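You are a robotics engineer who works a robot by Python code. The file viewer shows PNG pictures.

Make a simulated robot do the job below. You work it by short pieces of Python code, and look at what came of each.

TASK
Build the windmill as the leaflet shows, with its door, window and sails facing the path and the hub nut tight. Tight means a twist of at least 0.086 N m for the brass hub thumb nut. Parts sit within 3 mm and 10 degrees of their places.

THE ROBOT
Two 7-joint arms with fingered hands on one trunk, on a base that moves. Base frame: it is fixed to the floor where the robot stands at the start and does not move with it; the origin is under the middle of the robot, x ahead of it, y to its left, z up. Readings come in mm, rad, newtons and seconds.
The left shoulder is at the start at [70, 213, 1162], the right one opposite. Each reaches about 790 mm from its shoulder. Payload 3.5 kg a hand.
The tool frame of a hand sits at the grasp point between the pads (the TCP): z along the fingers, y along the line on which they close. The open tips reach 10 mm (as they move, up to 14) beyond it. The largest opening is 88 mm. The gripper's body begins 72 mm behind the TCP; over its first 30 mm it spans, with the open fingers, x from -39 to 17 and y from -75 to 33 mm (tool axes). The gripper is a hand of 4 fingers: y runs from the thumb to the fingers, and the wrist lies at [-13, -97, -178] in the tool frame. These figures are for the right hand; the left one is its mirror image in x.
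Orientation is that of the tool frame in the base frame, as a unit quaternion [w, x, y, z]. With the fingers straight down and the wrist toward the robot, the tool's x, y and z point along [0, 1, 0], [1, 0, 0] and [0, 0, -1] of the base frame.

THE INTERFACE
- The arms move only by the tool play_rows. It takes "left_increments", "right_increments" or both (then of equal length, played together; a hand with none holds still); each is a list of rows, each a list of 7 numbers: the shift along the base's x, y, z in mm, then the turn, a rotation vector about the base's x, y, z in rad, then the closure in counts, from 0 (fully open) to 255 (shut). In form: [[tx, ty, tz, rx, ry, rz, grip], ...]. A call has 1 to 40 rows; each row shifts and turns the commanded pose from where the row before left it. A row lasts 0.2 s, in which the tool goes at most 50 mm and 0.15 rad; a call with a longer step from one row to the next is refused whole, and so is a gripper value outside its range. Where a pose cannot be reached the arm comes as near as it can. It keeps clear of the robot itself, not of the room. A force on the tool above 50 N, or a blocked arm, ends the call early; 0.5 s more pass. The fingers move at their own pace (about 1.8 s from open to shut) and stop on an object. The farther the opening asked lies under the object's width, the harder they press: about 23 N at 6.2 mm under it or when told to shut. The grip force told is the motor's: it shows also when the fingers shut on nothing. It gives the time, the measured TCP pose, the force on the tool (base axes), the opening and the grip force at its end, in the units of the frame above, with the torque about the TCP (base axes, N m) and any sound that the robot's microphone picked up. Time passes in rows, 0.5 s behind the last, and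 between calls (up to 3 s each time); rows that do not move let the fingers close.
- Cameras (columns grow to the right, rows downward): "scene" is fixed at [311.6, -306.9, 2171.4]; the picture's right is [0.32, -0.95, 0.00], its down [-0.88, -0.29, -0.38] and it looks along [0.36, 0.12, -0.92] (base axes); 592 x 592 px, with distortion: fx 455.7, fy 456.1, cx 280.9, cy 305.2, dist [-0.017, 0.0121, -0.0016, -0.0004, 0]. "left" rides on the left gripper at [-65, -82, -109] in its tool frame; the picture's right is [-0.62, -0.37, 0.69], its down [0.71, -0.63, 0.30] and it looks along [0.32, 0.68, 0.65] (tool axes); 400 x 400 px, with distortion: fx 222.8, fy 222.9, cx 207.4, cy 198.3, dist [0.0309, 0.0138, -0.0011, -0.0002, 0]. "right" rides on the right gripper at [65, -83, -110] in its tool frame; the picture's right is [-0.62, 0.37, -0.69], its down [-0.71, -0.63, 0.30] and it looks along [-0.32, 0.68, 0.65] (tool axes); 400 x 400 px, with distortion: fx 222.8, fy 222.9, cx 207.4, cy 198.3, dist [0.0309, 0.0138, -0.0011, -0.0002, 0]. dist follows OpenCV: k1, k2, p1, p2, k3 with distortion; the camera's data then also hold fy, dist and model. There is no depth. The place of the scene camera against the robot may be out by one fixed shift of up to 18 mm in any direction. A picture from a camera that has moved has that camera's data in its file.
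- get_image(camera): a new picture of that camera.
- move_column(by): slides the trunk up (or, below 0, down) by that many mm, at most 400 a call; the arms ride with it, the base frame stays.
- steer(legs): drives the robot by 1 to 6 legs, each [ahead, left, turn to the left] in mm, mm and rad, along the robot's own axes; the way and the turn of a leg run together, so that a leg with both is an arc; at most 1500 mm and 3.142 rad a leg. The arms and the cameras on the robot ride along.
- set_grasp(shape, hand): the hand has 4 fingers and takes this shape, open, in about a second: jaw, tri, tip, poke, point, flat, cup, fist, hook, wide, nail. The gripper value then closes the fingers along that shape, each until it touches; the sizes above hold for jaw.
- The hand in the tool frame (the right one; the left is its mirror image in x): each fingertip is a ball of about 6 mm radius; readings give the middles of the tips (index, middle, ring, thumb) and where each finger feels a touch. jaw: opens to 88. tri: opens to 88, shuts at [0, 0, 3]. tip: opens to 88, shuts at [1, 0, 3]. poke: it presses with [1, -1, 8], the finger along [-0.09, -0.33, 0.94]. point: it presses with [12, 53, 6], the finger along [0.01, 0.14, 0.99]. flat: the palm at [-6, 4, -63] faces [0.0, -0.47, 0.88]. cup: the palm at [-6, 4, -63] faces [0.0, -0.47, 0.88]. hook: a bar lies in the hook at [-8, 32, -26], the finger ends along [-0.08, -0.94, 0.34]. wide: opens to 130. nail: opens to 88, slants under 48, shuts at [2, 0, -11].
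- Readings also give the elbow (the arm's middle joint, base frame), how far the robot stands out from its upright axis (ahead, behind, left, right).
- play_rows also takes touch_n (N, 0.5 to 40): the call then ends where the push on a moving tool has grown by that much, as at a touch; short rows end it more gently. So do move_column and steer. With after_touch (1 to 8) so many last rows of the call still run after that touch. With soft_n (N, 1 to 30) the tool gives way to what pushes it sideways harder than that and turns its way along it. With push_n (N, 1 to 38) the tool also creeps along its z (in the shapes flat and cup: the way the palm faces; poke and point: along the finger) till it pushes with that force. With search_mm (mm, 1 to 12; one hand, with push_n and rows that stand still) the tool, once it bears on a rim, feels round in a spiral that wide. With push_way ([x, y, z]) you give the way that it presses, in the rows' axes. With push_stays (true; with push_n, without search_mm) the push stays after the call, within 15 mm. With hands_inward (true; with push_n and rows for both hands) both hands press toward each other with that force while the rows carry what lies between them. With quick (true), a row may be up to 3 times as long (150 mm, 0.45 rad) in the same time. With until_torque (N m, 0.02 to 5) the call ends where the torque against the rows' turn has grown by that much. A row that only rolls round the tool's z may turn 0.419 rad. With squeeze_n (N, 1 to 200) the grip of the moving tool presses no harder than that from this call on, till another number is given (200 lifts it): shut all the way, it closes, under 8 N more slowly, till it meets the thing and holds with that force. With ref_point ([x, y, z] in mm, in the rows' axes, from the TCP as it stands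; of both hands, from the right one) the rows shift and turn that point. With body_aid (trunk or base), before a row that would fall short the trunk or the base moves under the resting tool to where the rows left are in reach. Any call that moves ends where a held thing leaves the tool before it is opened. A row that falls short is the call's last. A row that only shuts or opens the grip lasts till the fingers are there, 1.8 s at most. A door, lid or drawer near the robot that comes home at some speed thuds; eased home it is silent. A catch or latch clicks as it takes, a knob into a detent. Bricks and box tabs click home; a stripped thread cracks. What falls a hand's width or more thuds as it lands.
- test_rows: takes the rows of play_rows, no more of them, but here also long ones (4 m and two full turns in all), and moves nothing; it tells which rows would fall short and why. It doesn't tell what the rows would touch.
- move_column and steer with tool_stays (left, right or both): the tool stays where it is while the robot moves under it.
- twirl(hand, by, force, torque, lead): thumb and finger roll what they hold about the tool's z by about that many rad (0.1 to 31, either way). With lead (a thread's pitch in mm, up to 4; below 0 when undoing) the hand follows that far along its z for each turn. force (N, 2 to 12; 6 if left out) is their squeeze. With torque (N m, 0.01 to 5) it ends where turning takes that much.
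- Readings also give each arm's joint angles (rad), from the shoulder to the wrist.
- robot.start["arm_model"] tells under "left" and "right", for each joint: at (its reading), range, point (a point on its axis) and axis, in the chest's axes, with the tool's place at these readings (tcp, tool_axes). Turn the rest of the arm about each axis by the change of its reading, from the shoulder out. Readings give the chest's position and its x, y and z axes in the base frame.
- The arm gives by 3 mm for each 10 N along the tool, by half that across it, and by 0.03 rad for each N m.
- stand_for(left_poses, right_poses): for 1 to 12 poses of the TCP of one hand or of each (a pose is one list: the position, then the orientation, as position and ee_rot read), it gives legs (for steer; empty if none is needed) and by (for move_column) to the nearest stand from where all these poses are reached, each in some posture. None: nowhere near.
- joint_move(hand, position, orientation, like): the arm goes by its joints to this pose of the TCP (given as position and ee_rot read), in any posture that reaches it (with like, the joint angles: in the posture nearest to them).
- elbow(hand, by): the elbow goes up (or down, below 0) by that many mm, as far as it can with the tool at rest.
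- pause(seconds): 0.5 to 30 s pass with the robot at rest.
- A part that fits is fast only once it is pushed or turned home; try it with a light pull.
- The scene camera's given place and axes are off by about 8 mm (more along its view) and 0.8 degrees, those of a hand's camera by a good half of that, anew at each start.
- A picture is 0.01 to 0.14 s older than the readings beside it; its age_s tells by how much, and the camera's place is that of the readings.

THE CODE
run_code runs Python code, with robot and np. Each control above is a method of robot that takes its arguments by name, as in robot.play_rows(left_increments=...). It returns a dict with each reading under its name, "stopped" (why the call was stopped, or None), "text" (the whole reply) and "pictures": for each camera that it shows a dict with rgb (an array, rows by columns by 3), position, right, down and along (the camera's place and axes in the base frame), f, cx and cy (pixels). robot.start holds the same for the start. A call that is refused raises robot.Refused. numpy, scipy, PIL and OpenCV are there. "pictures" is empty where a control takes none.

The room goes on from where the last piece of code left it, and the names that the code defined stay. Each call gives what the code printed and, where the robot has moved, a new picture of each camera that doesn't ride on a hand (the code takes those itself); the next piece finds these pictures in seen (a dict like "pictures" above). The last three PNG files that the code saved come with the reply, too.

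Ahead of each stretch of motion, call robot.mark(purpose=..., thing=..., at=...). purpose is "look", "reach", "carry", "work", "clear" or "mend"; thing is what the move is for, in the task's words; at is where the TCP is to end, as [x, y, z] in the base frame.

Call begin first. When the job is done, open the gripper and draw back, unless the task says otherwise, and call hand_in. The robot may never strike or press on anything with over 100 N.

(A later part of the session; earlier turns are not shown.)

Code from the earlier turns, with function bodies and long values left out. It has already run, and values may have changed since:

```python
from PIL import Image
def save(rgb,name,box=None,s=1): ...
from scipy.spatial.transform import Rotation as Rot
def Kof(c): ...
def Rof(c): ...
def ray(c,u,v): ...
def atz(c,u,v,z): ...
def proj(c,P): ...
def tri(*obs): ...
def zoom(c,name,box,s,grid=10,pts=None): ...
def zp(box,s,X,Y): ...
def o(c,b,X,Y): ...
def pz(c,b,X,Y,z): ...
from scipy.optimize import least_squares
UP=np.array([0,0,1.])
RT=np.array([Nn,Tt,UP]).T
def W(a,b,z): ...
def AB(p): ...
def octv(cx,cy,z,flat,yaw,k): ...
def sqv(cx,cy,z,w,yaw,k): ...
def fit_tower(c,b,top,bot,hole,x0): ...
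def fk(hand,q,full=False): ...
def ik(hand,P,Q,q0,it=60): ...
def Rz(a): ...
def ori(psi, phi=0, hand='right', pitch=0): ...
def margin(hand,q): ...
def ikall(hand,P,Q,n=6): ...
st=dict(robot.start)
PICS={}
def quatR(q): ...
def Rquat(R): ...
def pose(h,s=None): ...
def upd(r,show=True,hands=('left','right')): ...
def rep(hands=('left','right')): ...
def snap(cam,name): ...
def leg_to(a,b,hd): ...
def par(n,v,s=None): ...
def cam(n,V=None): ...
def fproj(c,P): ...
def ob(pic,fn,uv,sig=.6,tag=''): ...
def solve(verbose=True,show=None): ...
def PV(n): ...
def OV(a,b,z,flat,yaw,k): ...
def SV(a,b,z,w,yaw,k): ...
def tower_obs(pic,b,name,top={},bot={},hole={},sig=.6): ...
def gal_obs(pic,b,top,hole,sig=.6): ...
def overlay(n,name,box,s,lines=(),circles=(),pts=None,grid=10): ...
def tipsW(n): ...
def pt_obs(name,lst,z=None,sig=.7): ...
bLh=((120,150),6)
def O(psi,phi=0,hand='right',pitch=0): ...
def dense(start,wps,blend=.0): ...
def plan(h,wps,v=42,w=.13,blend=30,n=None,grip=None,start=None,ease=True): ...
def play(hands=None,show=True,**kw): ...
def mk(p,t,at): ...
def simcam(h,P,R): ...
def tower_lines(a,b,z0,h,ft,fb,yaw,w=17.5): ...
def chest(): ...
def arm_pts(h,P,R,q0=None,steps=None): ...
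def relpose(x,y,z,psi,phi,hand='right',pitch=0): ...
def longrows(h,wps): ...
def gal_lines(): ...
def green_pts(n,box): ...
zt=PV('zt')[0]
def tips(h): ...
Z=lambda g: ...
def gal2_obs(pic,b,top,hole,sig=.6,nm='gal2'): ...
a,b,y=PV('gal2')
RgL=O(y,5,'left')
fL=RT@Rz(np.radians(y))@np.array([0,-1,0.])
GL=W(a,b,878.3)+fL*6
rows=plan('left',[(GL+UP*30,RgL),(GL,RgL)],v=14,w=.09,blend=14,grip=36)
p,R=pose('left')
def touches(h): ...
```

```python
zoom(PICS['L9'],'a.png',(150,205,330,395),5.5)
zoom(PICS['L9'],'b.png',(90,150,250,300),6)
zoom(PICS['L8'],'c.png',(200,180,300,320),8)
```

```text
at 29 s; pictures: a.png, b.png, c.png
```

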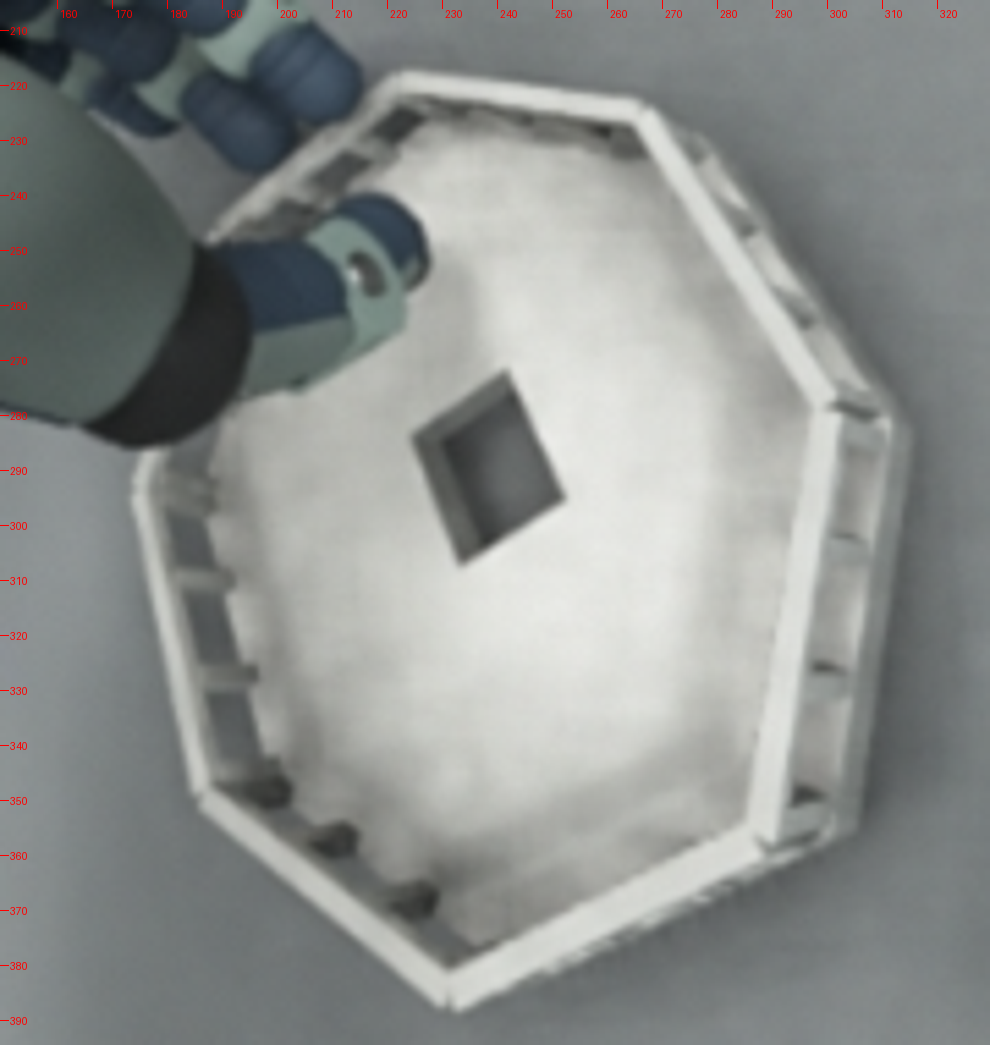

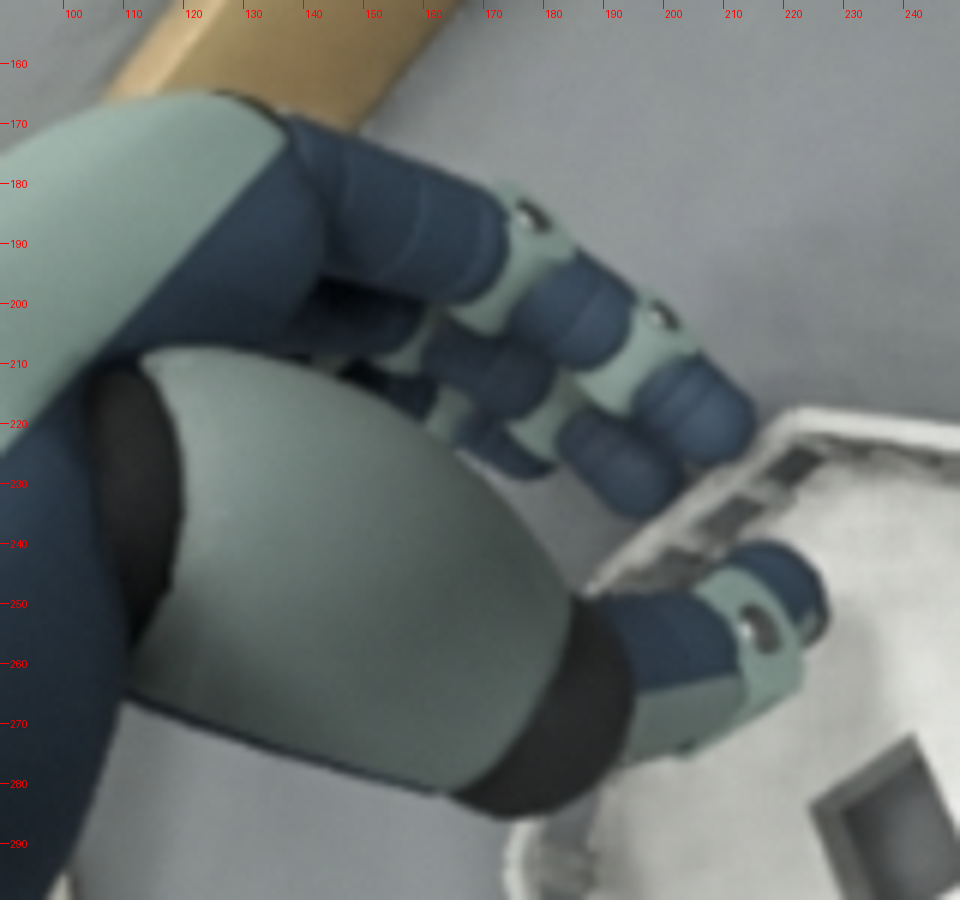

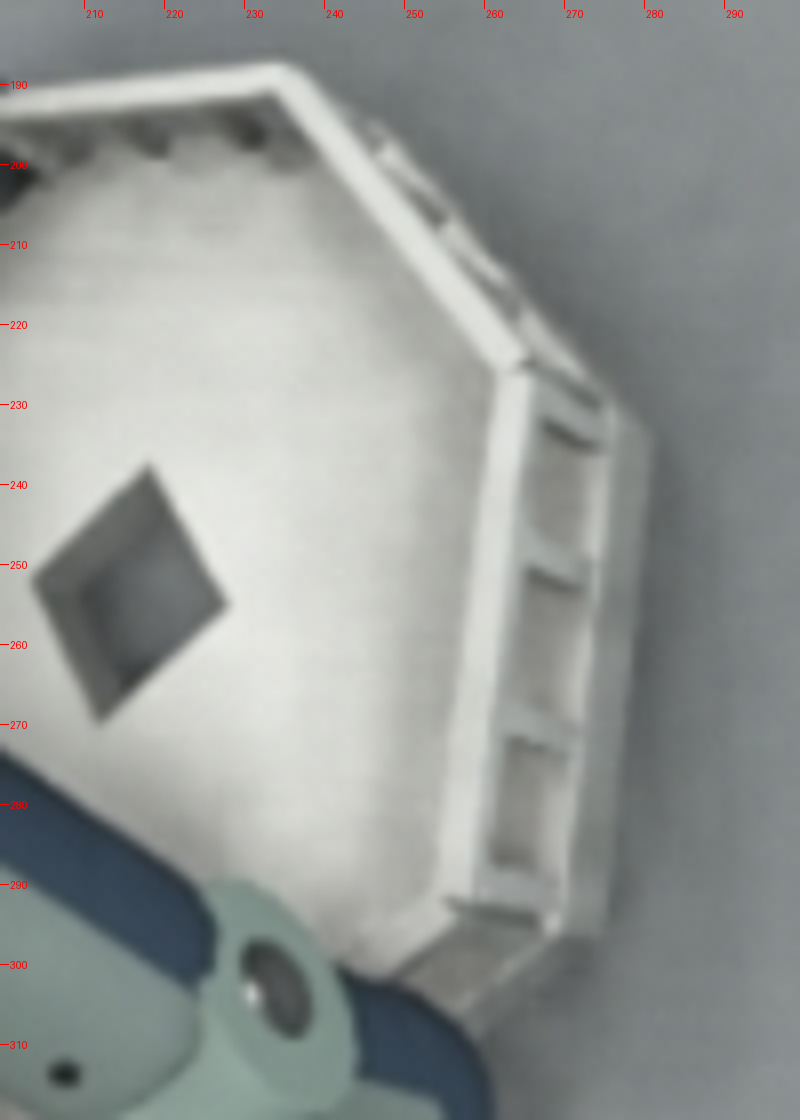

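```python
par('gal3',[770,-566,0]); par('gal2b',[797,-566,-1])
gal2_obs('L9',((150,205),5.5),{7:(402,80),6:(643,112),5:(824,404),4:(765,841),3:(450,990),2:(206,795),1:(142,480)},{0:(409,435),1:(460,569),2:(568,498),3:(508,367)},.5,'gal3')
gal2_obs('L8',((200,180),8),{6:(283,76),5:(512,362),4:(452,903)},{0:(29,579),1:(99,727),2:(232,604),3:(149,460)},.5,'gal2b')
ob('L8',lambda V:OV(V['gal2b'][0],V['gal2b'][1],V['zt'][0],V['gal_o'][0],V['gal2b'][2],5),zp((200,180),8,655,436),.7,'floor bottom')
ob('L8',lambda V:OV(V['gal2b'][0],V['gal2b'][1],V['zt'][0],V['gal_o'][0],V['gal2b'][2],4),zp((200,180),8,605,932),.7,'floor bottom')
ob('L8',lambda V:OV(V['gal2b'][0],V['gal2b'][1],V['zt'][0]+V['gal_d'][2],V['gal_o'][0],V['gal2b'][2],4),zp((200,180),8,563,936),.7,'floor top')
ob('L8',lambda V:OV(V['gal2b'][0],V['gal2b'][1],V['zt'][0]+V['gal_d'][2],V['gal_o'][0],V['gal2b'][2],5),zp((200,180),8,618,410),.7,'floor top')
ob('L9',lambda V:OV(V['gal3'][0],V['gal3'][1],V['zt'][0],V['gal_o'][0],V['gal3'][2],5),zp((150,205),5.5,916,432),.7,'floor bottom')
ob('L9',lambda V:OV(V['gal3'][0],V['gal3'][1],V['zt'][0],V['gal_o'][0],V['gal3'][2],4),zp((150,205),5.5,858,832),.7,'floor bottom')
solve(show=['c_left','c_right','c_scene','zt','gal2b','gal3','gal_d','gal_o'])
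def intool(n,u,v,x):
    c=cam(n); o_,d_=ray(c,u,v); p,R=PICS[n]['tcp']; o_=(o_-p)@R; d_=d_@R; return o_+d_*(x-o_[0])/d_[0]
b9=((90,150),6)
print('PIP',intool('L9',*zp(*b9,528,217),-12.5),'DIP',intool('L9',*zp(*b9,660,315),-11.5),'tip',intool('L9',*zp(*b9,706,415),-5),'MCP',intool('L9',*zp(*b9,285,170),-5))
print('back outline',[intool('L9',*zp(*b9,*p),-9) for p in [(220,92),(300,118),(400,145),(510,182),(600,260),(700,355)]])
print('thumb IP',intool('L9',*zp(*b9,757,628),-9),'MCP',intool('L9',*zp(*b9,560,720),0))
print('wide thumb IP',intool('L8',*zp((200,180),8,275,988),-9), 'jaw open thumb IP',intool('L1',*zp(*bLh,675,835),-9))
```

```text
c_left [ 0.338  0.1   -0.128] [ 3.3 -1.6 -8.9] sd [0.06 0.07 0.06] [0.4 0.6 0.8]
c_right [ 0.315 -0.205 -0.399] [-2.7  4.2  0.4] sd [0.1  0.12 0.12] [0.6 0.8 0.9]
c_scene [ 0.081 -0.275 -0.216] [-8.2 11.3  2.2] sd [0.3  0.17 0.06] [4.6 7.4 1.6]
zt [859.9] sd [0.5]
gal2b [ 798.7 -562.7   -0.1] sd [0.6 0.6 0.2]
gal3 [ 773.6 -559.5   -6.3] sd [0.5 0.6 0.2]
gal_d [20.6 89.   6.6 17.3] sd [0.5 0.4 0.5 0.2]
gal_o [91.9] sd [0.6]
rms 0.69 worst [('L9', 'gal3 top1', [-0.2, 1.7]), ('L9', 'gal3 top4', [-1.1, -1.0]), ('L5', 'gal top4', [0.2, 1.5]), ('L3', 'gal top5', [1.0, -1.2]), ('S0', 'gal top2', [-0.1, -1.2])]
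PIP [-12.5  30.7 -31.9] DIP [-11.5  22.7 -13.9] tip [-5.  15.4 -4. ] MCP [ -5.   33.1 -57.9]
back outline [array([ -9. ,  35.7, -66.9]), array([ -9. ,  37.7, -57.7]), array([ -9. ,  41.9, -44.1]), array([ -9. ,  45.4, -27. ]), array([ -9. ,  35.1, -16.3]), array([-9. , 21.7, -5.3])]
thumb IP [ -9.  -23.3 -21.3] MCP [  0.  -29.  -40.3]
wide thumb IP [ -9.  -52.  -24.2] jaw open thumb IP [ -9.  -46.4 -18.5]
at 29 s; pictures: none, as the robot has not moved
```

```python
a,b,y=PV('gal3'); RgL=O(y,-2,'left',5); yL=RT@Rz(np.radians(y))@np.array([1,0,0.]); GL=W(a,b,879.0)-yL*44.5-RgL[:,2]*3
mk('mend','white gallery',GL)
play(left=[[0,0,8,0,0,0,185],[0,0,14,0,0,0,175],[0,0,8,0,0,0,175]],show=False)
upd(robot.set_grasp(shape='tri',hand='left'),False)
rows=plan('left',[(GL+UP*26,RgL),(GL+UP*10,RgL)],v=14,w=.09,blend=16,grip=175); print(len(rows))
play(left=rows); print(tips('left'),st['left_fingertips'],AB(GL))
snap('left','L10')
def gal_lines(nm='gal'):
    a,b,y=PV(nm); h,ft,fh,w=PV('gal_d'); z0=PV('zt')[0]
    return [[OV(a,b,z0+h,ft,y,k) for k in range(9)],[SV(a,b,z0+fh,w,y,k) for k in range(5)]]
overlay('L10','a.png',(120,130,300,310),5.5,lines=gal_lines('gal3'),circles=[(p,6) for p in tipsW('L10')])
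```

```text
8
t 33.4 stopped: None | robot [433.0, -711.5, 0.233] [ 261.8 -790.7] chest z 1159.5
  left AB [ 729.7 -555.4  892.3] F [-0.2  0.  -0.1] T [-0.01, -0.01, 0.03] w 27.0 gf 0.0 q [2.203, 0.881, 0.564, 2.262, 0.574, 0.635, -0.642]
   right_touch [[4.9, 29.6, 3.6], [-9.1, 31.1, 2.3], [-24.8, 30.9, -0.1], [-0.4, -29.7, 3.1]]
  >> ['right_touch: [[4.9, 29.6, 3.6], [-9.1, 31.1, 2.3], [-24.8, 30.9, -0.1], [-0.4, -29.7, 3.1]]', "left joints allow a turn about the tool's z of: [3.316, -4.014]"]
[[ 749.6 -564.4  890.9]
 [ 749.9 -549.2  891.8]
 [ 722.3 -534.3  937.9]
 [ 709.9 -552.4  886.4]] [[-6.8, 20.6, 3.0], [8.3, 19.3, 2.5], [21.8, -5.6, -45.5], [0.6, -20.4, 4.1]] [ 729.1 -554.7  882. ]
at 33 s; pictures: scene, a.png
```

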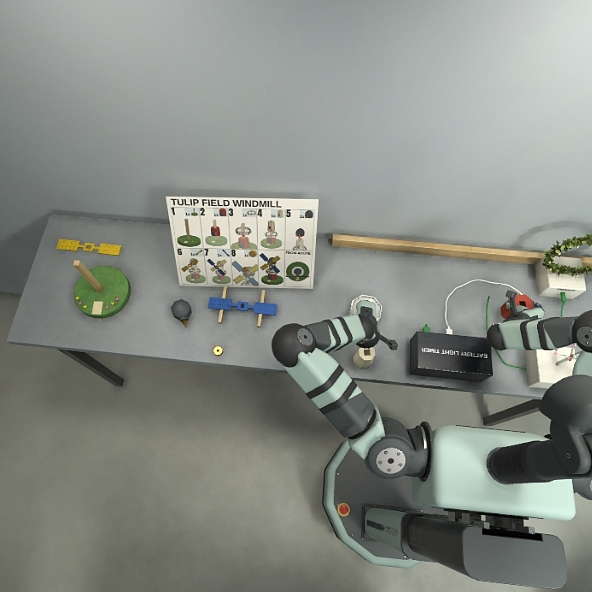

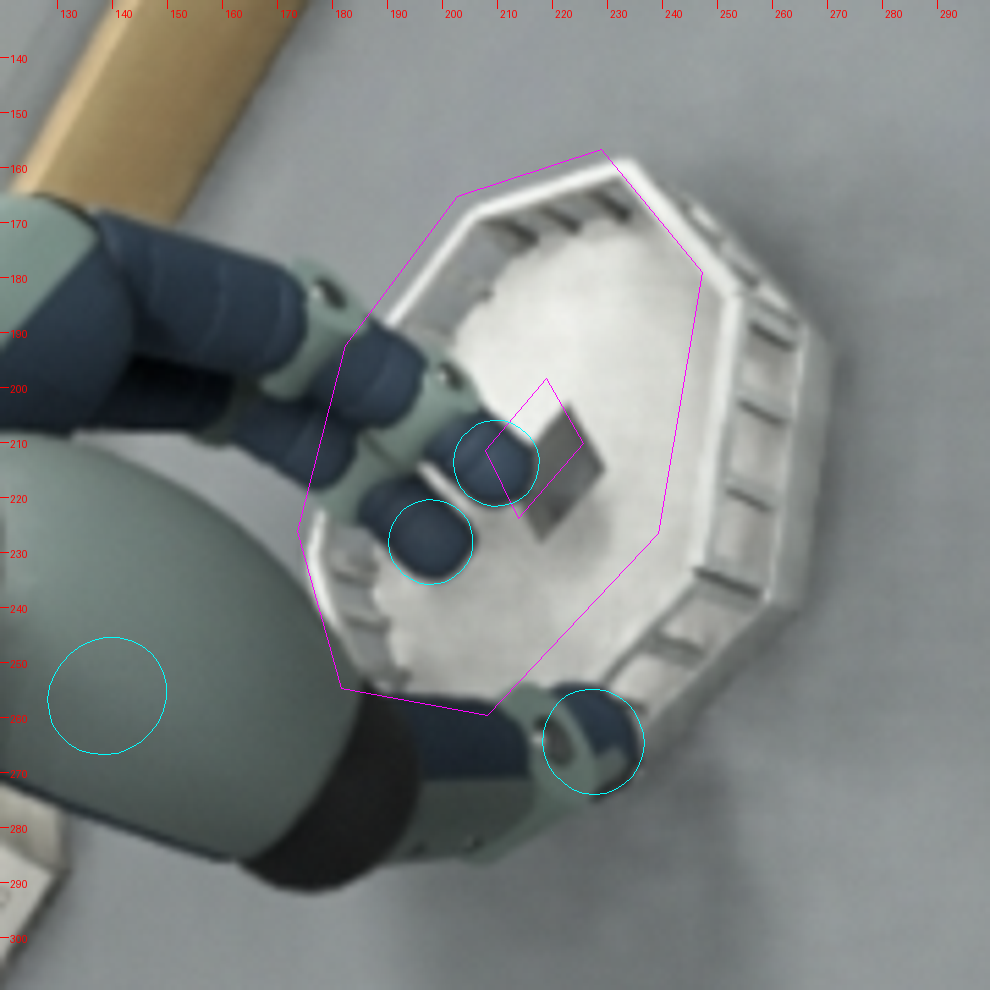

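```python
def lfit(obs,x0,prior=None,show=True):
    # obs: list of (picname, fn(x)->3D, uv)
    C={p:cam(p) for p in {o_[0] for o_ in obs}}
    def f(x):
        r=[fproj(C[p],fn(x))-np.array(uv) for p,fn,uv in obs]
        if prior is not None: r.append((x-np.array(x0))/np.array(prior)*.6)
        return np.concatenate(r)
    s=least_squares(f,np.array(x0,float)); sd=.6*np.sqrt(np.diag(np.linalg.pinv(s.jac.T@s.jac)))
    if show: print('fit',s.x,'sd',sd,'res',s.fun[:2*len(obs)].reshape(-1,2).round(1).tolist())
    return s.x
def galpts(top={},hole={},fb={},ft={}):
    h,fl,fh,w=PV('gal_d'); fo=PV('gal_o')[0]; out=[]
    for k,p in top.items(): out.append((octv(0,0,h,fl,0,k),p))
    for k,p in hole.items(): out.append((sqv(0,0,fh,w,0,k),p))
    for k,p in fb.items(): out.append((octv(0,0,0,fo,0,k),p))
    for k,p in ft.items(): out.append((octv(0,0,fh,fo,0,k),p))
    return out
b10=((120,130),5.5)
g=galpts({7:(472,213),6:(626,166),5:(733,293),4:(693,566),1:(314,555)},{3:(567,402),2:(607,467),1:(540,543)},{5:(838,347),4:(800,607)})
x=lfit([('L10',lambda x,P=P:W(x[0],x[1],zt)+RT@Rz(np.radians(x[2]))@P,zp(*b10,*uv)) for P,uv in g],[770,-560,-6]); gal4=x
```

```text
fit [ 765.5 -560.2   -6. ] sd [0.2 0.2 0.3] res [[0.3, -0.3], [-0.2, -0.5], [0.4, -0.0], [-0.1, 0.2], [-0.9, 0.3], [0.1, -0.4], [0.2, 0.2], [-0.1, 0.3], [-0.5, -0.8], [0.2, 0.7]]
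at 33 s; pictures: none, as the robot has not moved
```

```python
a,b,y=gal4; RgL=O(y,0,'left',5); yL=RT@Rz(np.radians(y))@np.array([1,0,0.]); GL=W(a,b,879.0)-yL*44.5-RgL[:,2]*3
mk('mend','white gallery',GL)
play(left=plan('left',[(GL+UP*7,RgL),(GL,RgL)],v=6,blend=8,grip=175),show=False)
p,R=pose('left'); print(AB(GL-p),tips('left'))
play(left=[[*map(float,GL-p),0,0,0,175],Z(255)],squeeze_n=22); print(tips('left'),st['left_fingertips']); print(touches('left'))
snap('left','L11'); zoom(PICS['L11'],'a.png',(120,130,300,310),5.5)
```

```text
[ 1.  -0.2 -0.3] [[ 740.  -564.3  881. ]
 [ 740.3 -549.2  881.5]
 [ 713.  -532.8  927.2]
 [ 700.2 -552.5  876.5]]
t 36.1 stopped: None | robot [433.0, -711.5, 0.233] [ 261.8 -790.7] chest z 1159.5
  left AB [ 721.8 -555.4  882.2] F [-0.2  0.   0.8] T [0.0, 0.02, -0.02] w 0.0 gf 22.6 q [2.178, 0.925, 0.545, 2.271, 0.513, 0.649, -0.695]
   left_touch [[-8.6, 1.8, 3.1], [7.5, 0.9, 3.9], None, [0.0, -2.2, 3.1]]
   right_touch [[4.6, 31.0, 3.9], [-9.7, 30.5, 2.8], [-24.2, 31.0, -0.3], [-0.6, -30.2, 3.0]]
  >> ['left_touch: [[-8.6, 1.8, 3.1], [7.5, 0.9, 3.9], -, [0.0, -2.2, 3.1]]', 'right_touch: [[4.6, 31.0, 3.9], [-9.7, 30.5, 2.8], [-24.2, 31.0, -0.3], [-0.6, -30.2, 3.0]]', "left joints allow a turn about the tool's z of: [3.316, -0.175]"]
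[[ 725.7 -562.4  880.2]
 [ 726.4 -547.8  880.3]
 [ 713.9 -533.6  928.7]
 [ 715.6 -553.8  878.8]] [[-6.5, 4.5, 2.4], [8.1, 3.6, 2.2], [20.8, -6.2, -47.2], [0.9, -6.6, 2.9]]
[[722.9, -564.2, 879.3], [723.8, -548.1, 878.4], None, [719.8, -555.2, 878.9]]
at 36 s; pictures: scene, a.png
```

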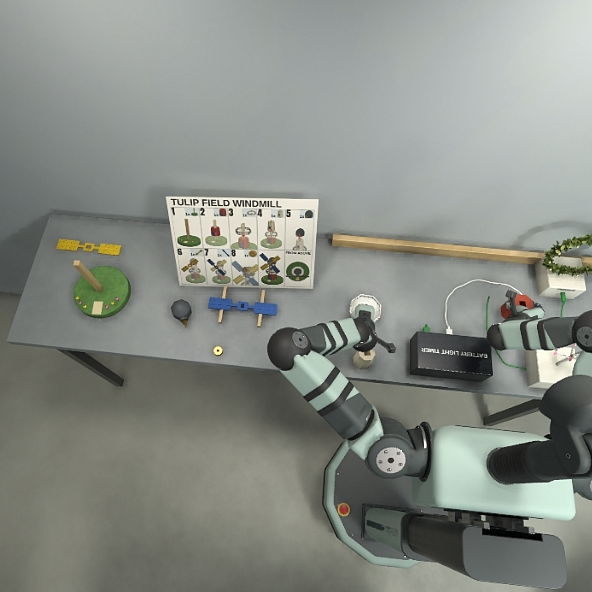

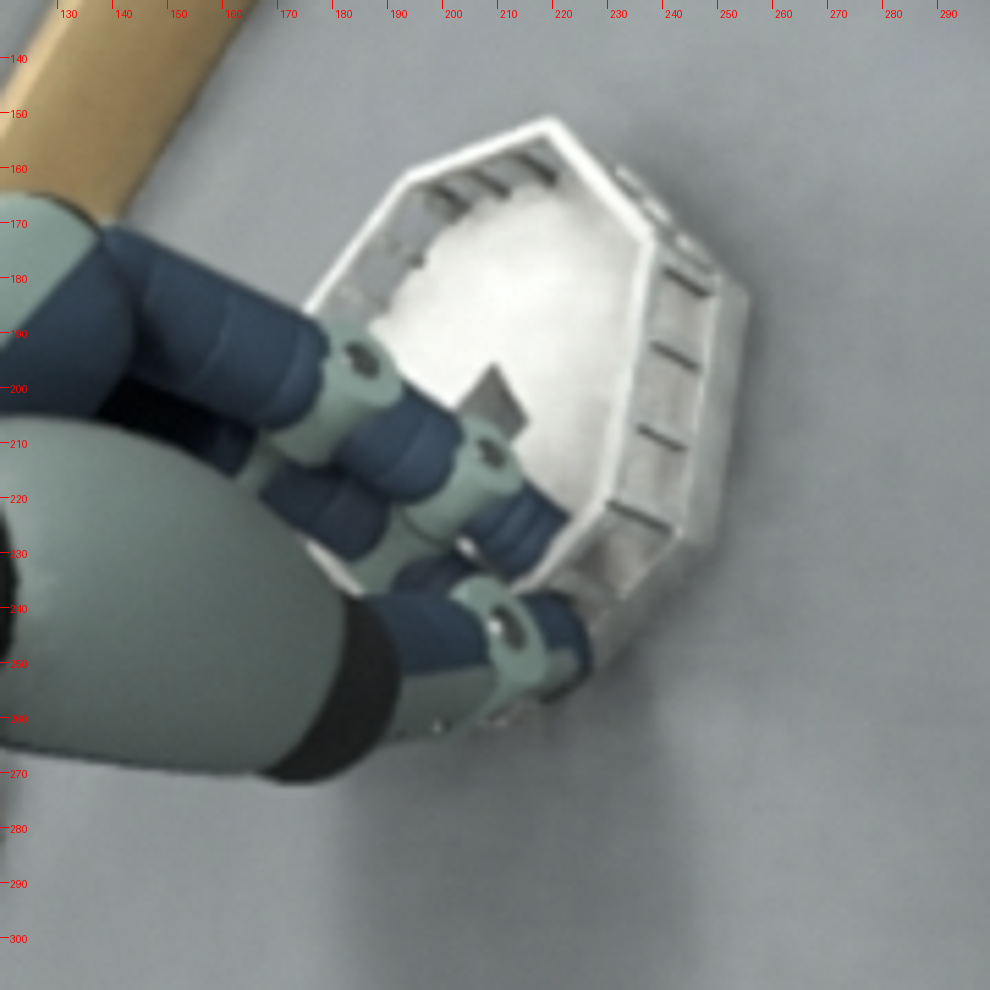

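```python
mk('carry','white gallery',GL+UP*270)
play(left=[[0,0,d,0,0,0,255] for d in (2,4,5,7,7)]); print(st['left_fingertips']); print(touches('left'))
snap('left','L12'); zoom(PICS['L12'],'a.png',(120,130,300,310),5.5)
```

```text
t 37.6 stopped: None | robot [433.0, -711.5, 0.233] [ 261.8 -790.7] chest z 1159.5
  left AB [ 722.9 -555.4  908.5] F [0.1 0.5 0.2] T [0.03, 0.02, -0.01] w 0.0 gf 22.2 q [2.274, 0.929, 0.55, 2.3, 0.595, 0.592, -0.63]
   left_touch [[-8.0, 0.7, 3.3], [7.4, 2.4, 2.6], None, [-0.9, -1.3, 2.9]]
   right_touch [[4.8, 31.0, 3.9], [-8.6, 31.1, 3.5], [-24.5, 30.4, 0.3], [0.3, -29.9, 2.5]]
  >> ['left_touch: [[-8.0, 0.7, 3.3], [7.4, 2.4, 2.6], -, [-0.9, -1.3, 2.9]]', 'right_touch: [[4.8, 31.0, 3.9], [-8.6, 31.1, 3.5], [-24.5, 30.4, 0.3], [0.3, -29.9, 2.5]]', "left joints allow a turn about the tool's z of: [3.316, -4.014]"]
[[-7.7, 5.8, 2.4], [7.5, 5.0, 4.6], [20.5, -3.7, -54.3], [0.4, -5.4, 1.5]]
[[723.0, -563.4, 905.3], [726.3, -548.3, 906.1], None, [721.8, -556.1, 905.5]]
at 38 s; pictures: scene, a.png
```

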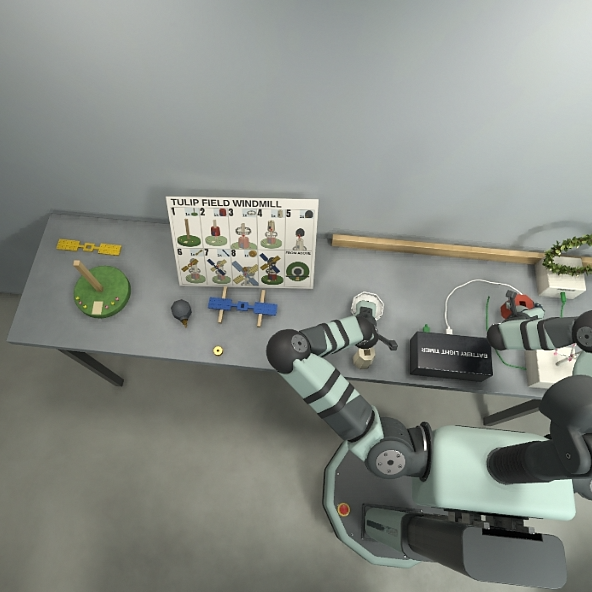

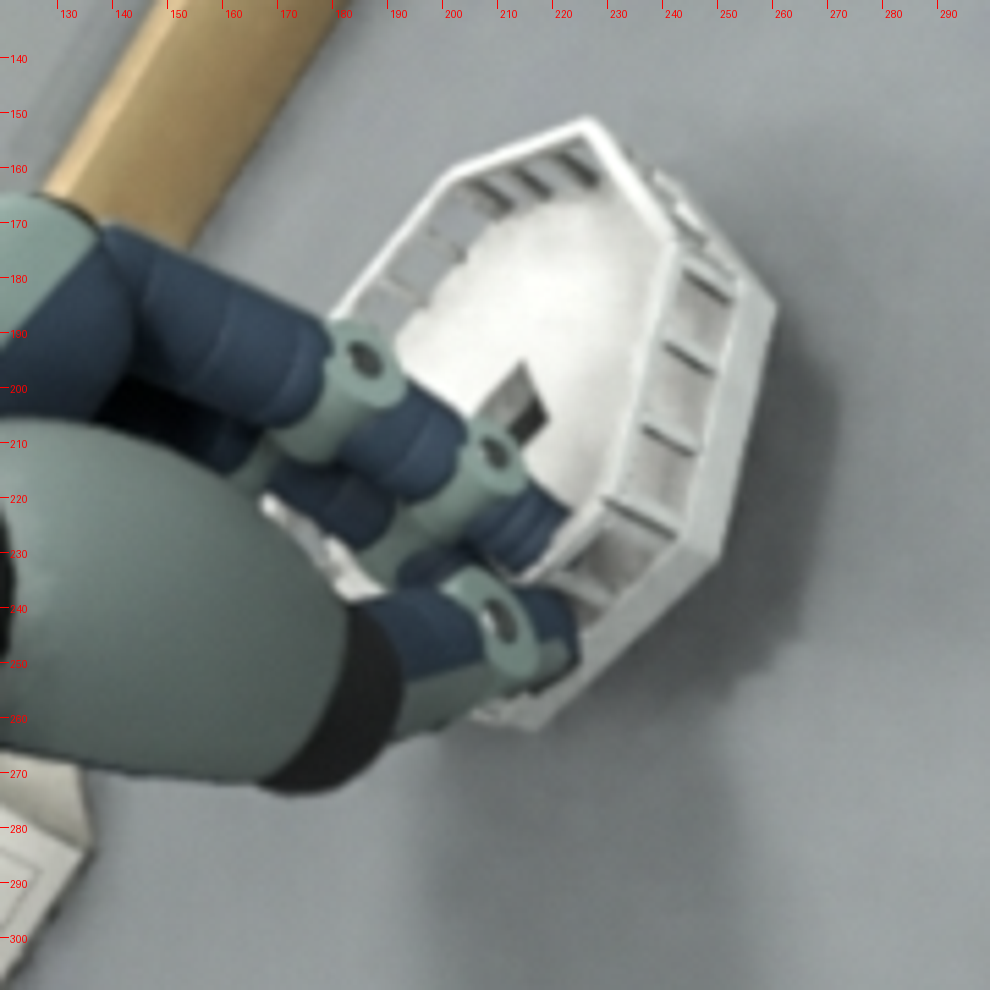

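```python
def fit6(pic,pts,b,T0,prior=(5,5,5,.2,.2,.2)):
    # pose of a part in the tool frame of that picture; T0=(t,R) guess in the tool frame
    p,R=PICS[pic]['tcp']; t0_,R0_=T0
    def mkT(x): return t0_+x[:3],R0_@Rot.from_rotvec(x[3:]).as_matrix()
    def fn(P): 
        def g(x): t,Q=mkT(x); return p+R@(t+Q@P)
        return g
    with np.printoptions(precision=3): x=lfit([(pic,fn(P),zp(*b,*uv)) for P,uv in pts],np.zeros(6),prior)
    return mkT(x)
def rel(pic,a,b,z,yaw):
    p,R=PICS[pic]['tcp']; return R.T@(W(a,b,z)-p),R.T@RT@Rz(np.radians(yaw))
def desc(h,Tp,s=None):
    p,R=pose(h) if s is None else s; t,Q=Tp; Qw=RT.T@R@Q
    return AB(p+R@t),Rot.from_matrix(Qw).as_euler('ZYX',degrees=True)
Tg=rel('L11',gal4[0],gal4[1],zt,gal4[2])
Tg11=fit6('L11',galpts({7:(405,183),6:(551,124),5:(648,240),4:(605,503)},{3:(494,361),2:(530,424)},{5:(750,291),4:(718,545)}),b10,Tg)
Tg12=fit6('L12',galpts({7:(448,180),6:(589,123),5:(672,238),4:(600,497)},{3:(524,358),2:(552,416)},{5:(778,305),4:(720,560),3:(538,731)}),b10,Tg)
print(desc('left',Tg11,PICS['L11']['tcp']),desc('left',Tg12),Tg12[0])
b11=b10
print('PIP',intool('L12',*zp(*b10,366,358),-14),'DIP',intool('L12',*zp(*b10,497,453),-13.5))
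```

```text
fit [ 0.629  1.706  1.348 -0.012  0.     0.033] sd [0.416 1.107 1.058 0.013 0.01  0.007] res [[-0.1, -0.3], [-0.6, 0.2], [0.1, -0.3], [0.2, -0.5], [0.3, 0.1], [0.6, -0.1], [-0.0, 0.2], [-0.4, 0.7]]
fit [-0.298 -0.884  4.657 -0.002  0.084 -0.022] sd [0.353 0.752 0.758 0.01  0.008 0.006] res [[0.5, -0.7], [-0.2, 0.2], [-0.1, 0.2], [0.8, 0.1], [0.0, 0.1], [0.2, 1.0], [-0.4, -0.7], [-0.3, -0.5], [-0.5, 0.4]]
(array([ 767.4, -559.8,  859.1]), array([-4.1,  0. , -0.7])) (array([ 766.2, -560.4,  881.9]), array([-7.3,  4.8, -0.2])) [-0.3 41.1 30.2]
PIP [-14.   18.2 -26.8] DIP [-13.5   9.   -8.4]
at 38 s; pictures: none, as the robot has not moved
```

```python
pl,Rl=pose('left'); pr,Rr=pose('right')
tl=pl.copy(); tl[2]=1150; tr=pr.copy(); tr[2]=1165
mk('carry','red lower tower and white gallery',tr)
play(left=plan('left',[(tl,O(-3,0,'left',10))],n=12),right=plan('right',[(tr,None)],n=12)); print(st['stands out'])
snap('left','L13'); snap('right','R13'); zoom(PICS['L13'],'a.png',(120,130,300,310),5.5)
for (x,y) in [(485,-380),(485,-400),(485,-430),(510,-400),(510,-440)]:
    out=[]
    for psi in (-170,-176,-184):
        w=[relpose(x,y,1150,psi,43),relpose(x,y,930,psi,43)]
        t=robot.test_rows(right_increments=longrows('right',w))['text'].split('\n')[0]
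        out.append('ok' if 'every' in t else t[28:110])
    print(x,y,out)
```

```text
t 40.5 stopped: None | robot [433.0, -711.5, 0.233] [ 261.8 -790.7] chest z 1160.7
  left AB [ 722.1 -555.1 1148.8] F [-0.1 -0.4  0.1] T [-0.01, 0.0, 0.01] w 0.0 gf 22.0 q [2.786, 0.941, 0.97, 2.227, 1.178, -0.031, -0.387]
  right AB [ 788.9 -987.5 1163.2] F [ 0.8 -0.4 -0.9] T [-0.02, -0.03, 0.03] w 51.5 gf 17.7 q [2.773, 0.038, 0.674, 1.969, 1.237, -0.209, 1.642]
   left_touch [[-8.8, 2.8, 1.6], [8.6, 0.8, 2.5], None, [-2.6, -1.1, 0.0]]
   right_touch [[5.1, 31.0, 4.2], [-9.0, 31.4, 3.6], [-24.0, 30.7, -0.1], [0.2, -30.0, 2.4]]
  >> ['left_touch: [[-8.8, 2.8, 1.6], [8.6, 0.8, 2.5], -, [-2.6, -1.1, 0.0]]', 'right_touch: [[5.1, 31.0, 4.2], [-9.0, 31.4, 3.6], [-24.0, 30.7, -0.1], [0.2, -30.0, 2.4]]', "left joints allow a turn about the tool's z of: [3.665, -2.269]", "right joints allow a turn about the tool's z of: [2.269, -1.222]"]
[542.0, 265.0, 510.0, 278.0]
485 -380 [" row 1, 2 (row 1: the arm would meet the robot's body; short by 55.0 mm and 0.419 ", " row 1, 2 (row 1: the arm would meet the robot's body; short by 75.0 mm and 0.628 ", " row 1, 2 (row 1: the arm would meet the robot's body; short by 92.0 mm and 0.838 "]
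485 -400 ['ok', " row 1, 2 (row 1: the arm would meet the robot's body; short by 66.0 mm and 0.506 ", " row 1, 2 (row 1: the arm would meet the robot's body; short by 92.0 mm and 0.75 r"]
485 -430 ['ok', 'ok', " row 1 (row 1: the arm would meet the robot's body; short by 71.0 mm and 0.506 rad"]
510 -400 [" row 1 (row 1: the arm would meet the robot's body; short by 39.0 mm and 0.279 rad", " row 1, 2 (row 1: the arm would meet the robot's body; short by 73.0 mm and 0.559 ", " row 1, 2 (row 1: the arm would meet the robot's body; short by 97.0 mm and 0.803 "]
510 -440 ['ok', 'ok', 'ok']
at 40 s; pictures: scene, a.png
```

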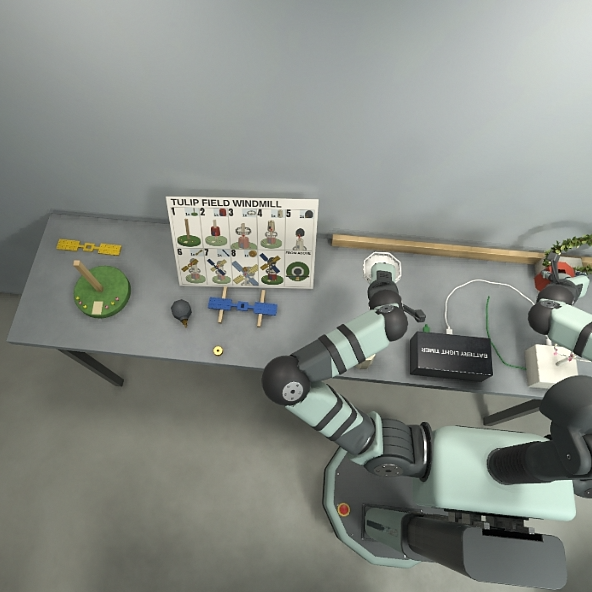

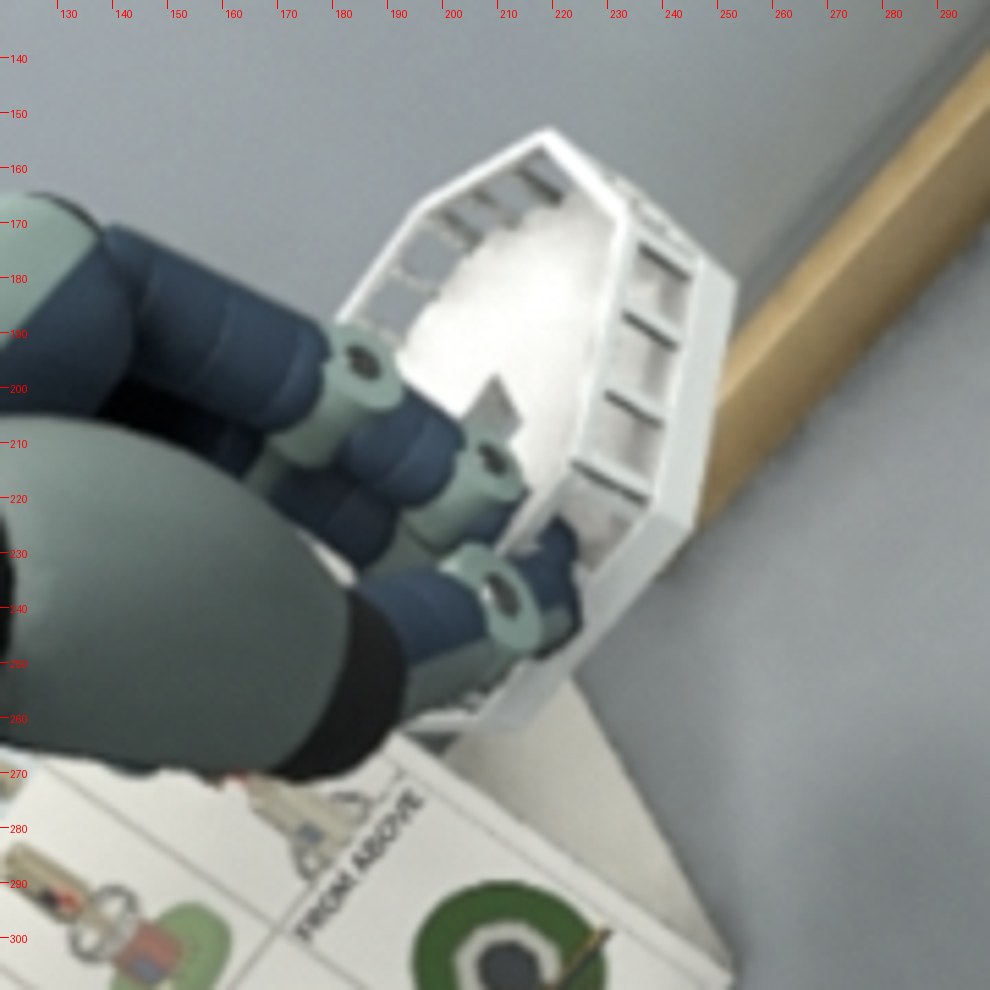

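```python
Tg13=fit6('L13',galpts({7:(420,212),6:(549,133),5:(623,213),4:(572,463)},{3:(497,374),2:(526,421)},{5:(738,284),4:(694,535)},{4:(660,508),5:(701,258)}),b10,Tg12)
print(desc('left',Tg13),Tg13[0],st['left_fingertips'],st['right_fingertips'])
zoom(PICS['R7'],'a.png',(145,180,275,335),6);zoom(PICS['R13'],'b.png',(145,180,275,335),6)
Image.fromarray(np.hstack([np.array(Image.open('a.png')),np.array(Image.open('b.png'))])).save('c.png'); import os; os.remove('a.png'); os.remove('b.png')
save(PICS['L13']['rgb'],'l.png',s=2.5)
```

```text
fit [ 2.295 -0.913 -4.186 -0.018  0.07   0.113] sd [0.378 1.043 1.02  0.011 0.008 0.006] res [[-0.1, -0.5], [-0.6, 0.3], [0.5, 0.6], [-0.4, 0.0], [0.1, -0.1], [0.1, 0.8], [-0.0, -0.6], [0.0, -1.0], [-0.4, 0.3], [0.9, 0.1]]
(array([ 766.3, -555.5, 1130.1]), array([ 2.4,  3.9, -0.9])) [ 1.9 40.2 26. ] [[-7.4, 3.5, 2.2], [7.5, -0.1, 2.0], [20.5, -3.7, -54.3], [-2.9, -1.8, 0.6]] [[4.6, 34.8, 2.5], [-8.5, 34.3, 3.2], [-23.1, 35.0, 0.7], [-0.1, -34.3, 2.4]]
at 40 s; pictures: c.png, l.png
```

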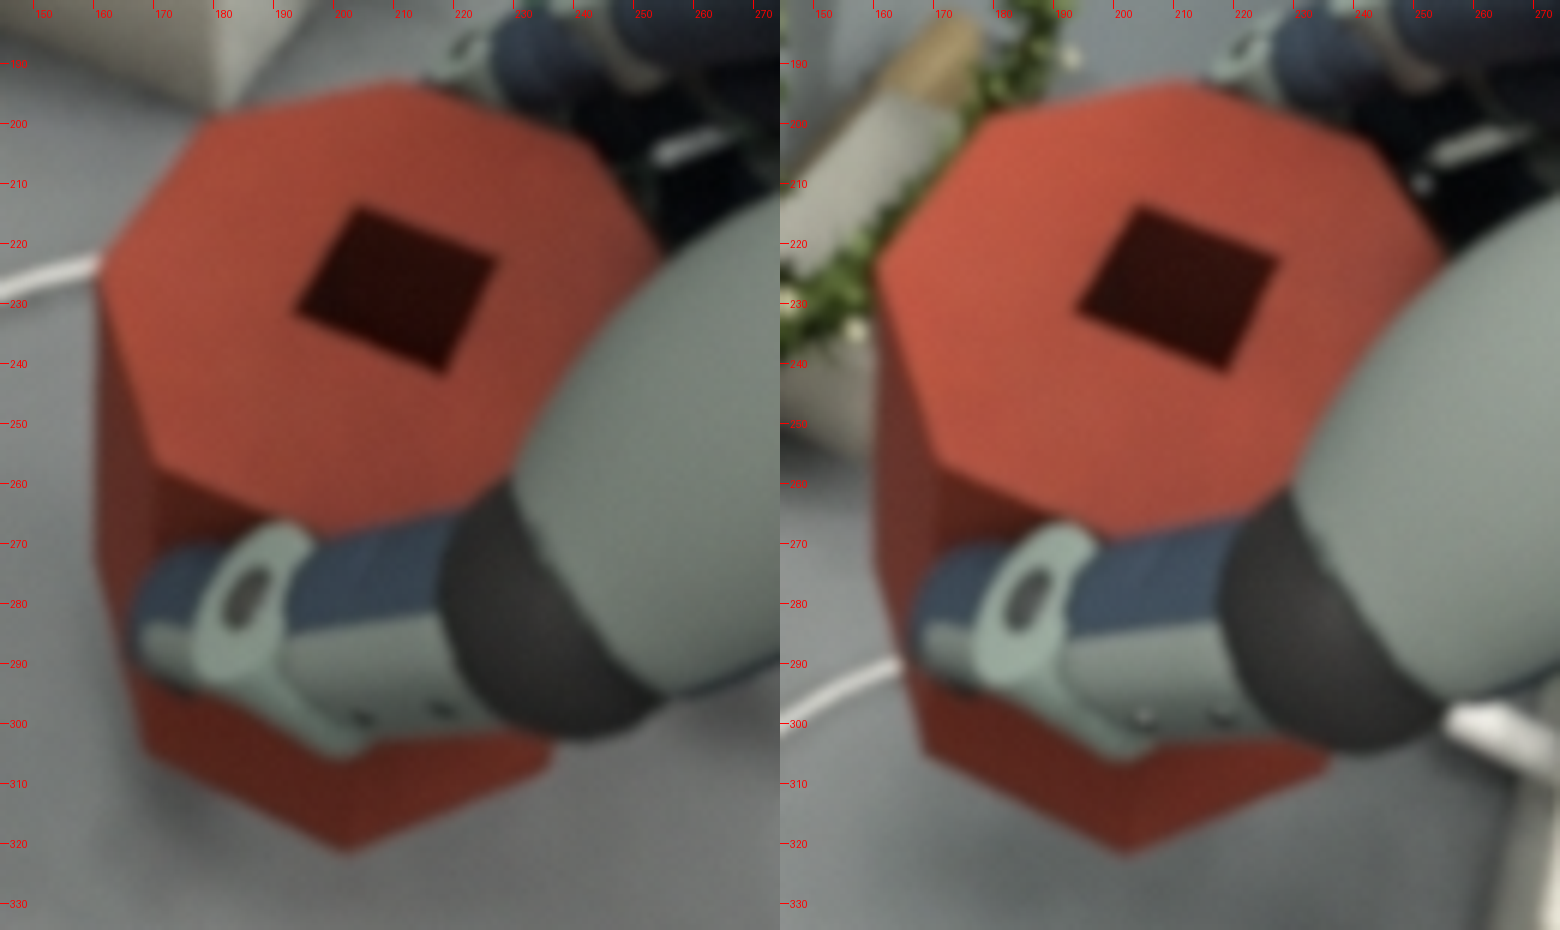

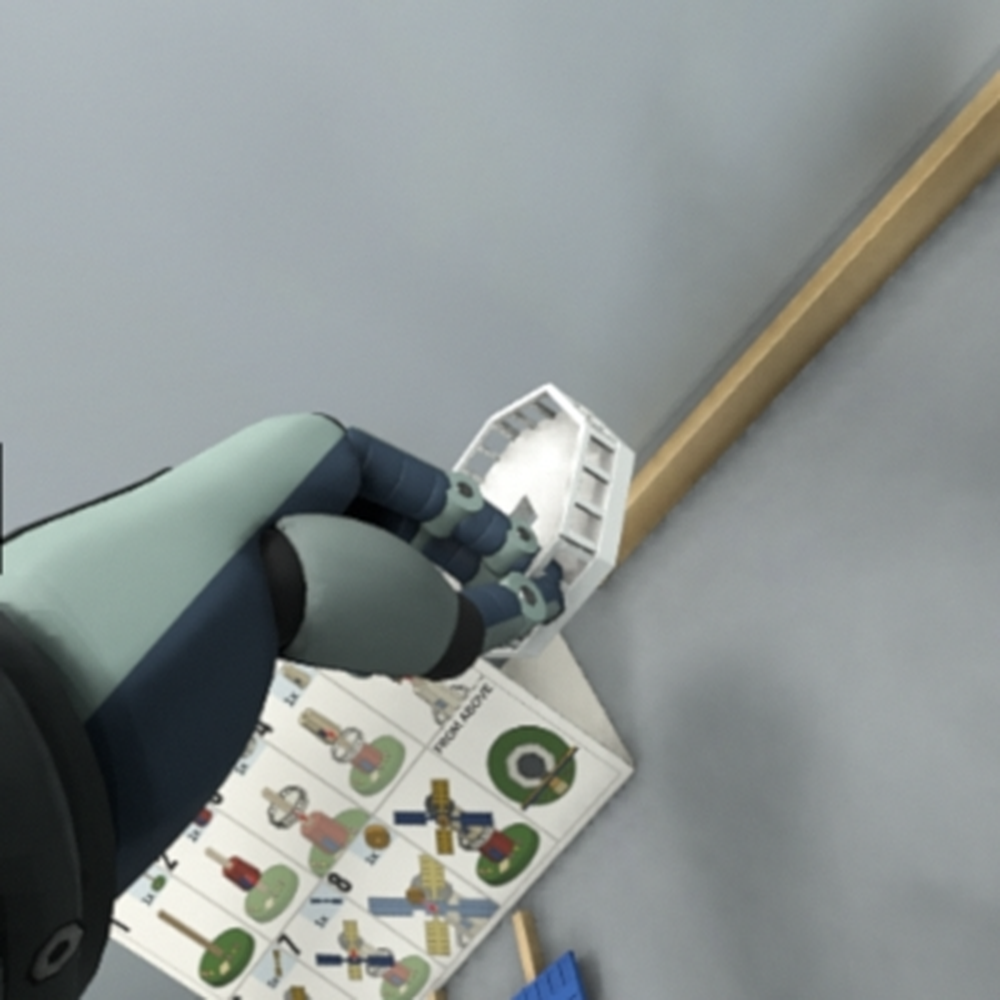

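```python
leg=np.array(leg_to(261,733,-3)); print(leg)
mk('carry','red lower tower',W(747,262,1150))
r=upd(robot.steer(legs=[list(map(float,leg/2))]*2)); print([l for l in r['text'].split('\n') if 'touch' in l or 'sound' in l or 'stop' in l])
snap('left','L14'); snap('right','R14'); save(np.hstack([PICS['L14']['rgb'],PICS['R14']['rgb']]),'c.png',s=2)
```

```text
[ -36.1 1523.5   -0.1]
t 49.3 stopped: None | robot [99.3, 792.0, 0.166] [274.9 749.4] chest z 1160.8
  left AB [ 746.5  950.2 1149.8] F [-0.   0.4 -0.2] T [-0.01, 0.04, 0.0] w 0.0 gf 21.9 q [2.786, 0.939, 0.97, 2.229, 1.178, -0.031, -0.386]
  right AB [ 786.   514.3 1162.7] F [-0.6  0.1 -0.6] T [0.01, 0.0, 0.01] w 51.5 gf 17.3 q [2.775, 0.042, 0.674, 1.97, 1.237, -0.208, 1.642]
   left_touch [[-7.5, 2.3, 0.5], [9.3, 0.2, 2.0], None, [2.1, -0.6, -0.3]]
   right_touch [[5.2, 30.5, 4.4], [-9.3, 31.8, 3.1], [-23.7, 30.8, -0.6], [-0.2, -29.8, 2.5]]
['left_touch: [[-7.5, 2.3, 0.5], [9.3, 0.2, 2.0], -, [2.1, -0.6, -0.3]]', 'right_touch: [[5.2, 30.5, 4.4], [-9.3, 31.8, 3.1], [-23.7, 30.8, -0.6], [-0.2, -29.8, 2.5]]']
at 49 s; pictures: scene, c.png
```

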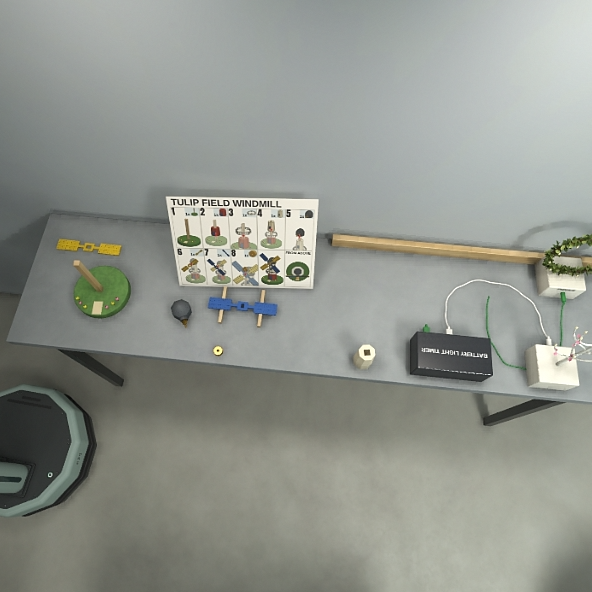

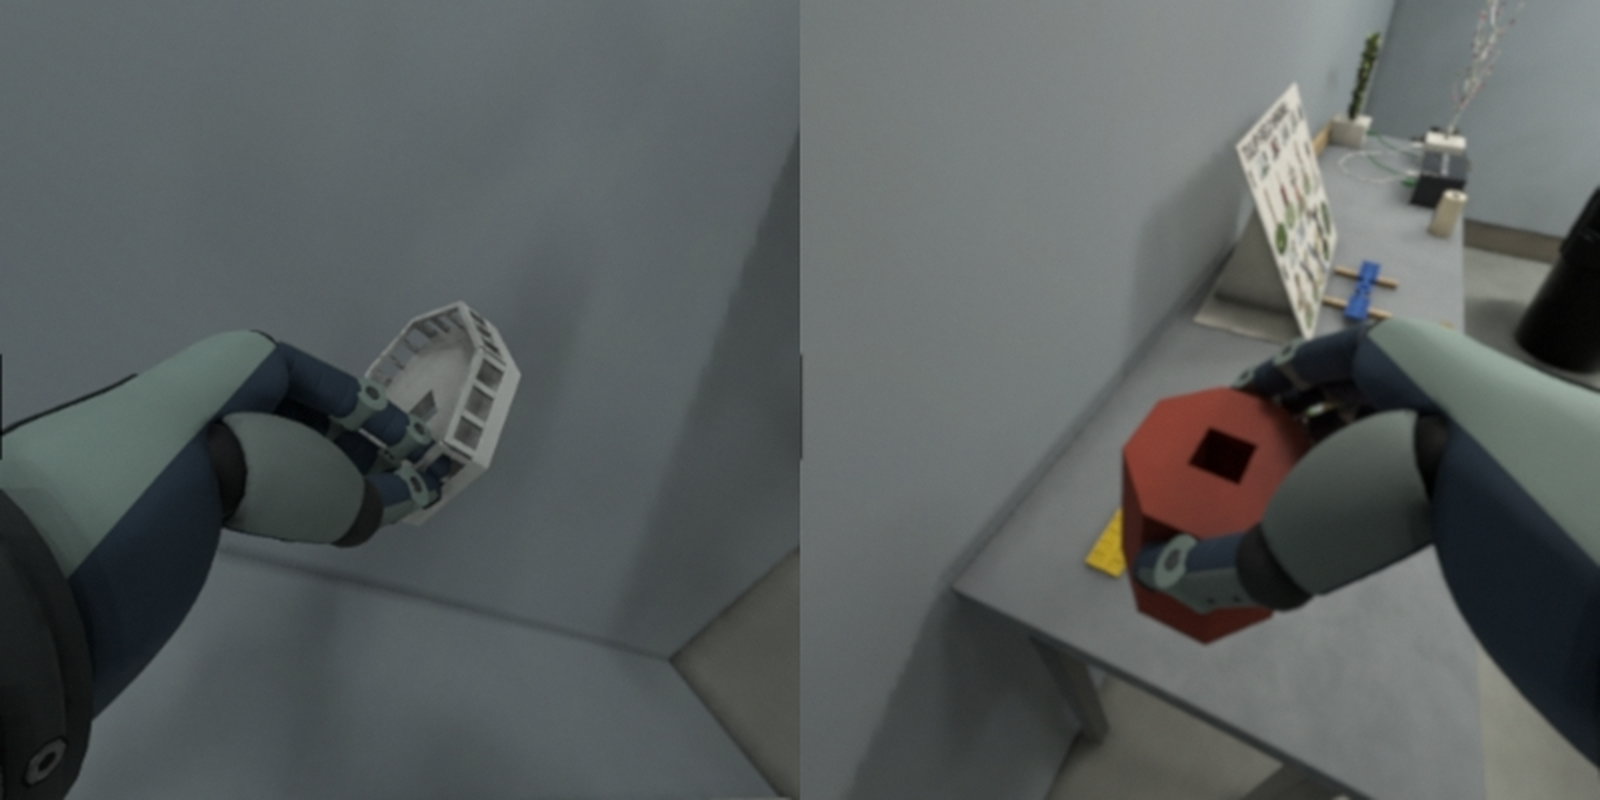

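```python
wA=(W(755,385,1165),O(-140,43)); wB=(W(748,325,1145),O(-165,43)); wC=(W(747,262,1135),O(-176,43))
print(robot.test_rows(right_increments=longrows('right',[wA,wB,wC,(W(747,262,930),O(-176,43))]))['text'])
for w_ in (wA,wB,wC):
    c=simcam('right',*w_); print(fproj(c,np.array([W(747,262,1065),W(747,262,885)])).tolist())
```

```text
every row is in reach
right fingertips at the last pose, as now bent (base frame): [[638.0, 410.0, 932.0], [634.0, 420.0, 923.0], [631.0, 431.0, 915.0], [702.0, 434.0, 929.0]]
[[161.25393104808686, 209.9943119292756], [166.718255886373, 274.6257204960703]]
[[150.2412785568517, 249.4996510978381], [160.43319675975232, 312.9142117482358]]
[[197.729550346324, 283.63452144281916], [190.71207071102066, 340.65439110241505]]
at 49 s; pictures: scene
```

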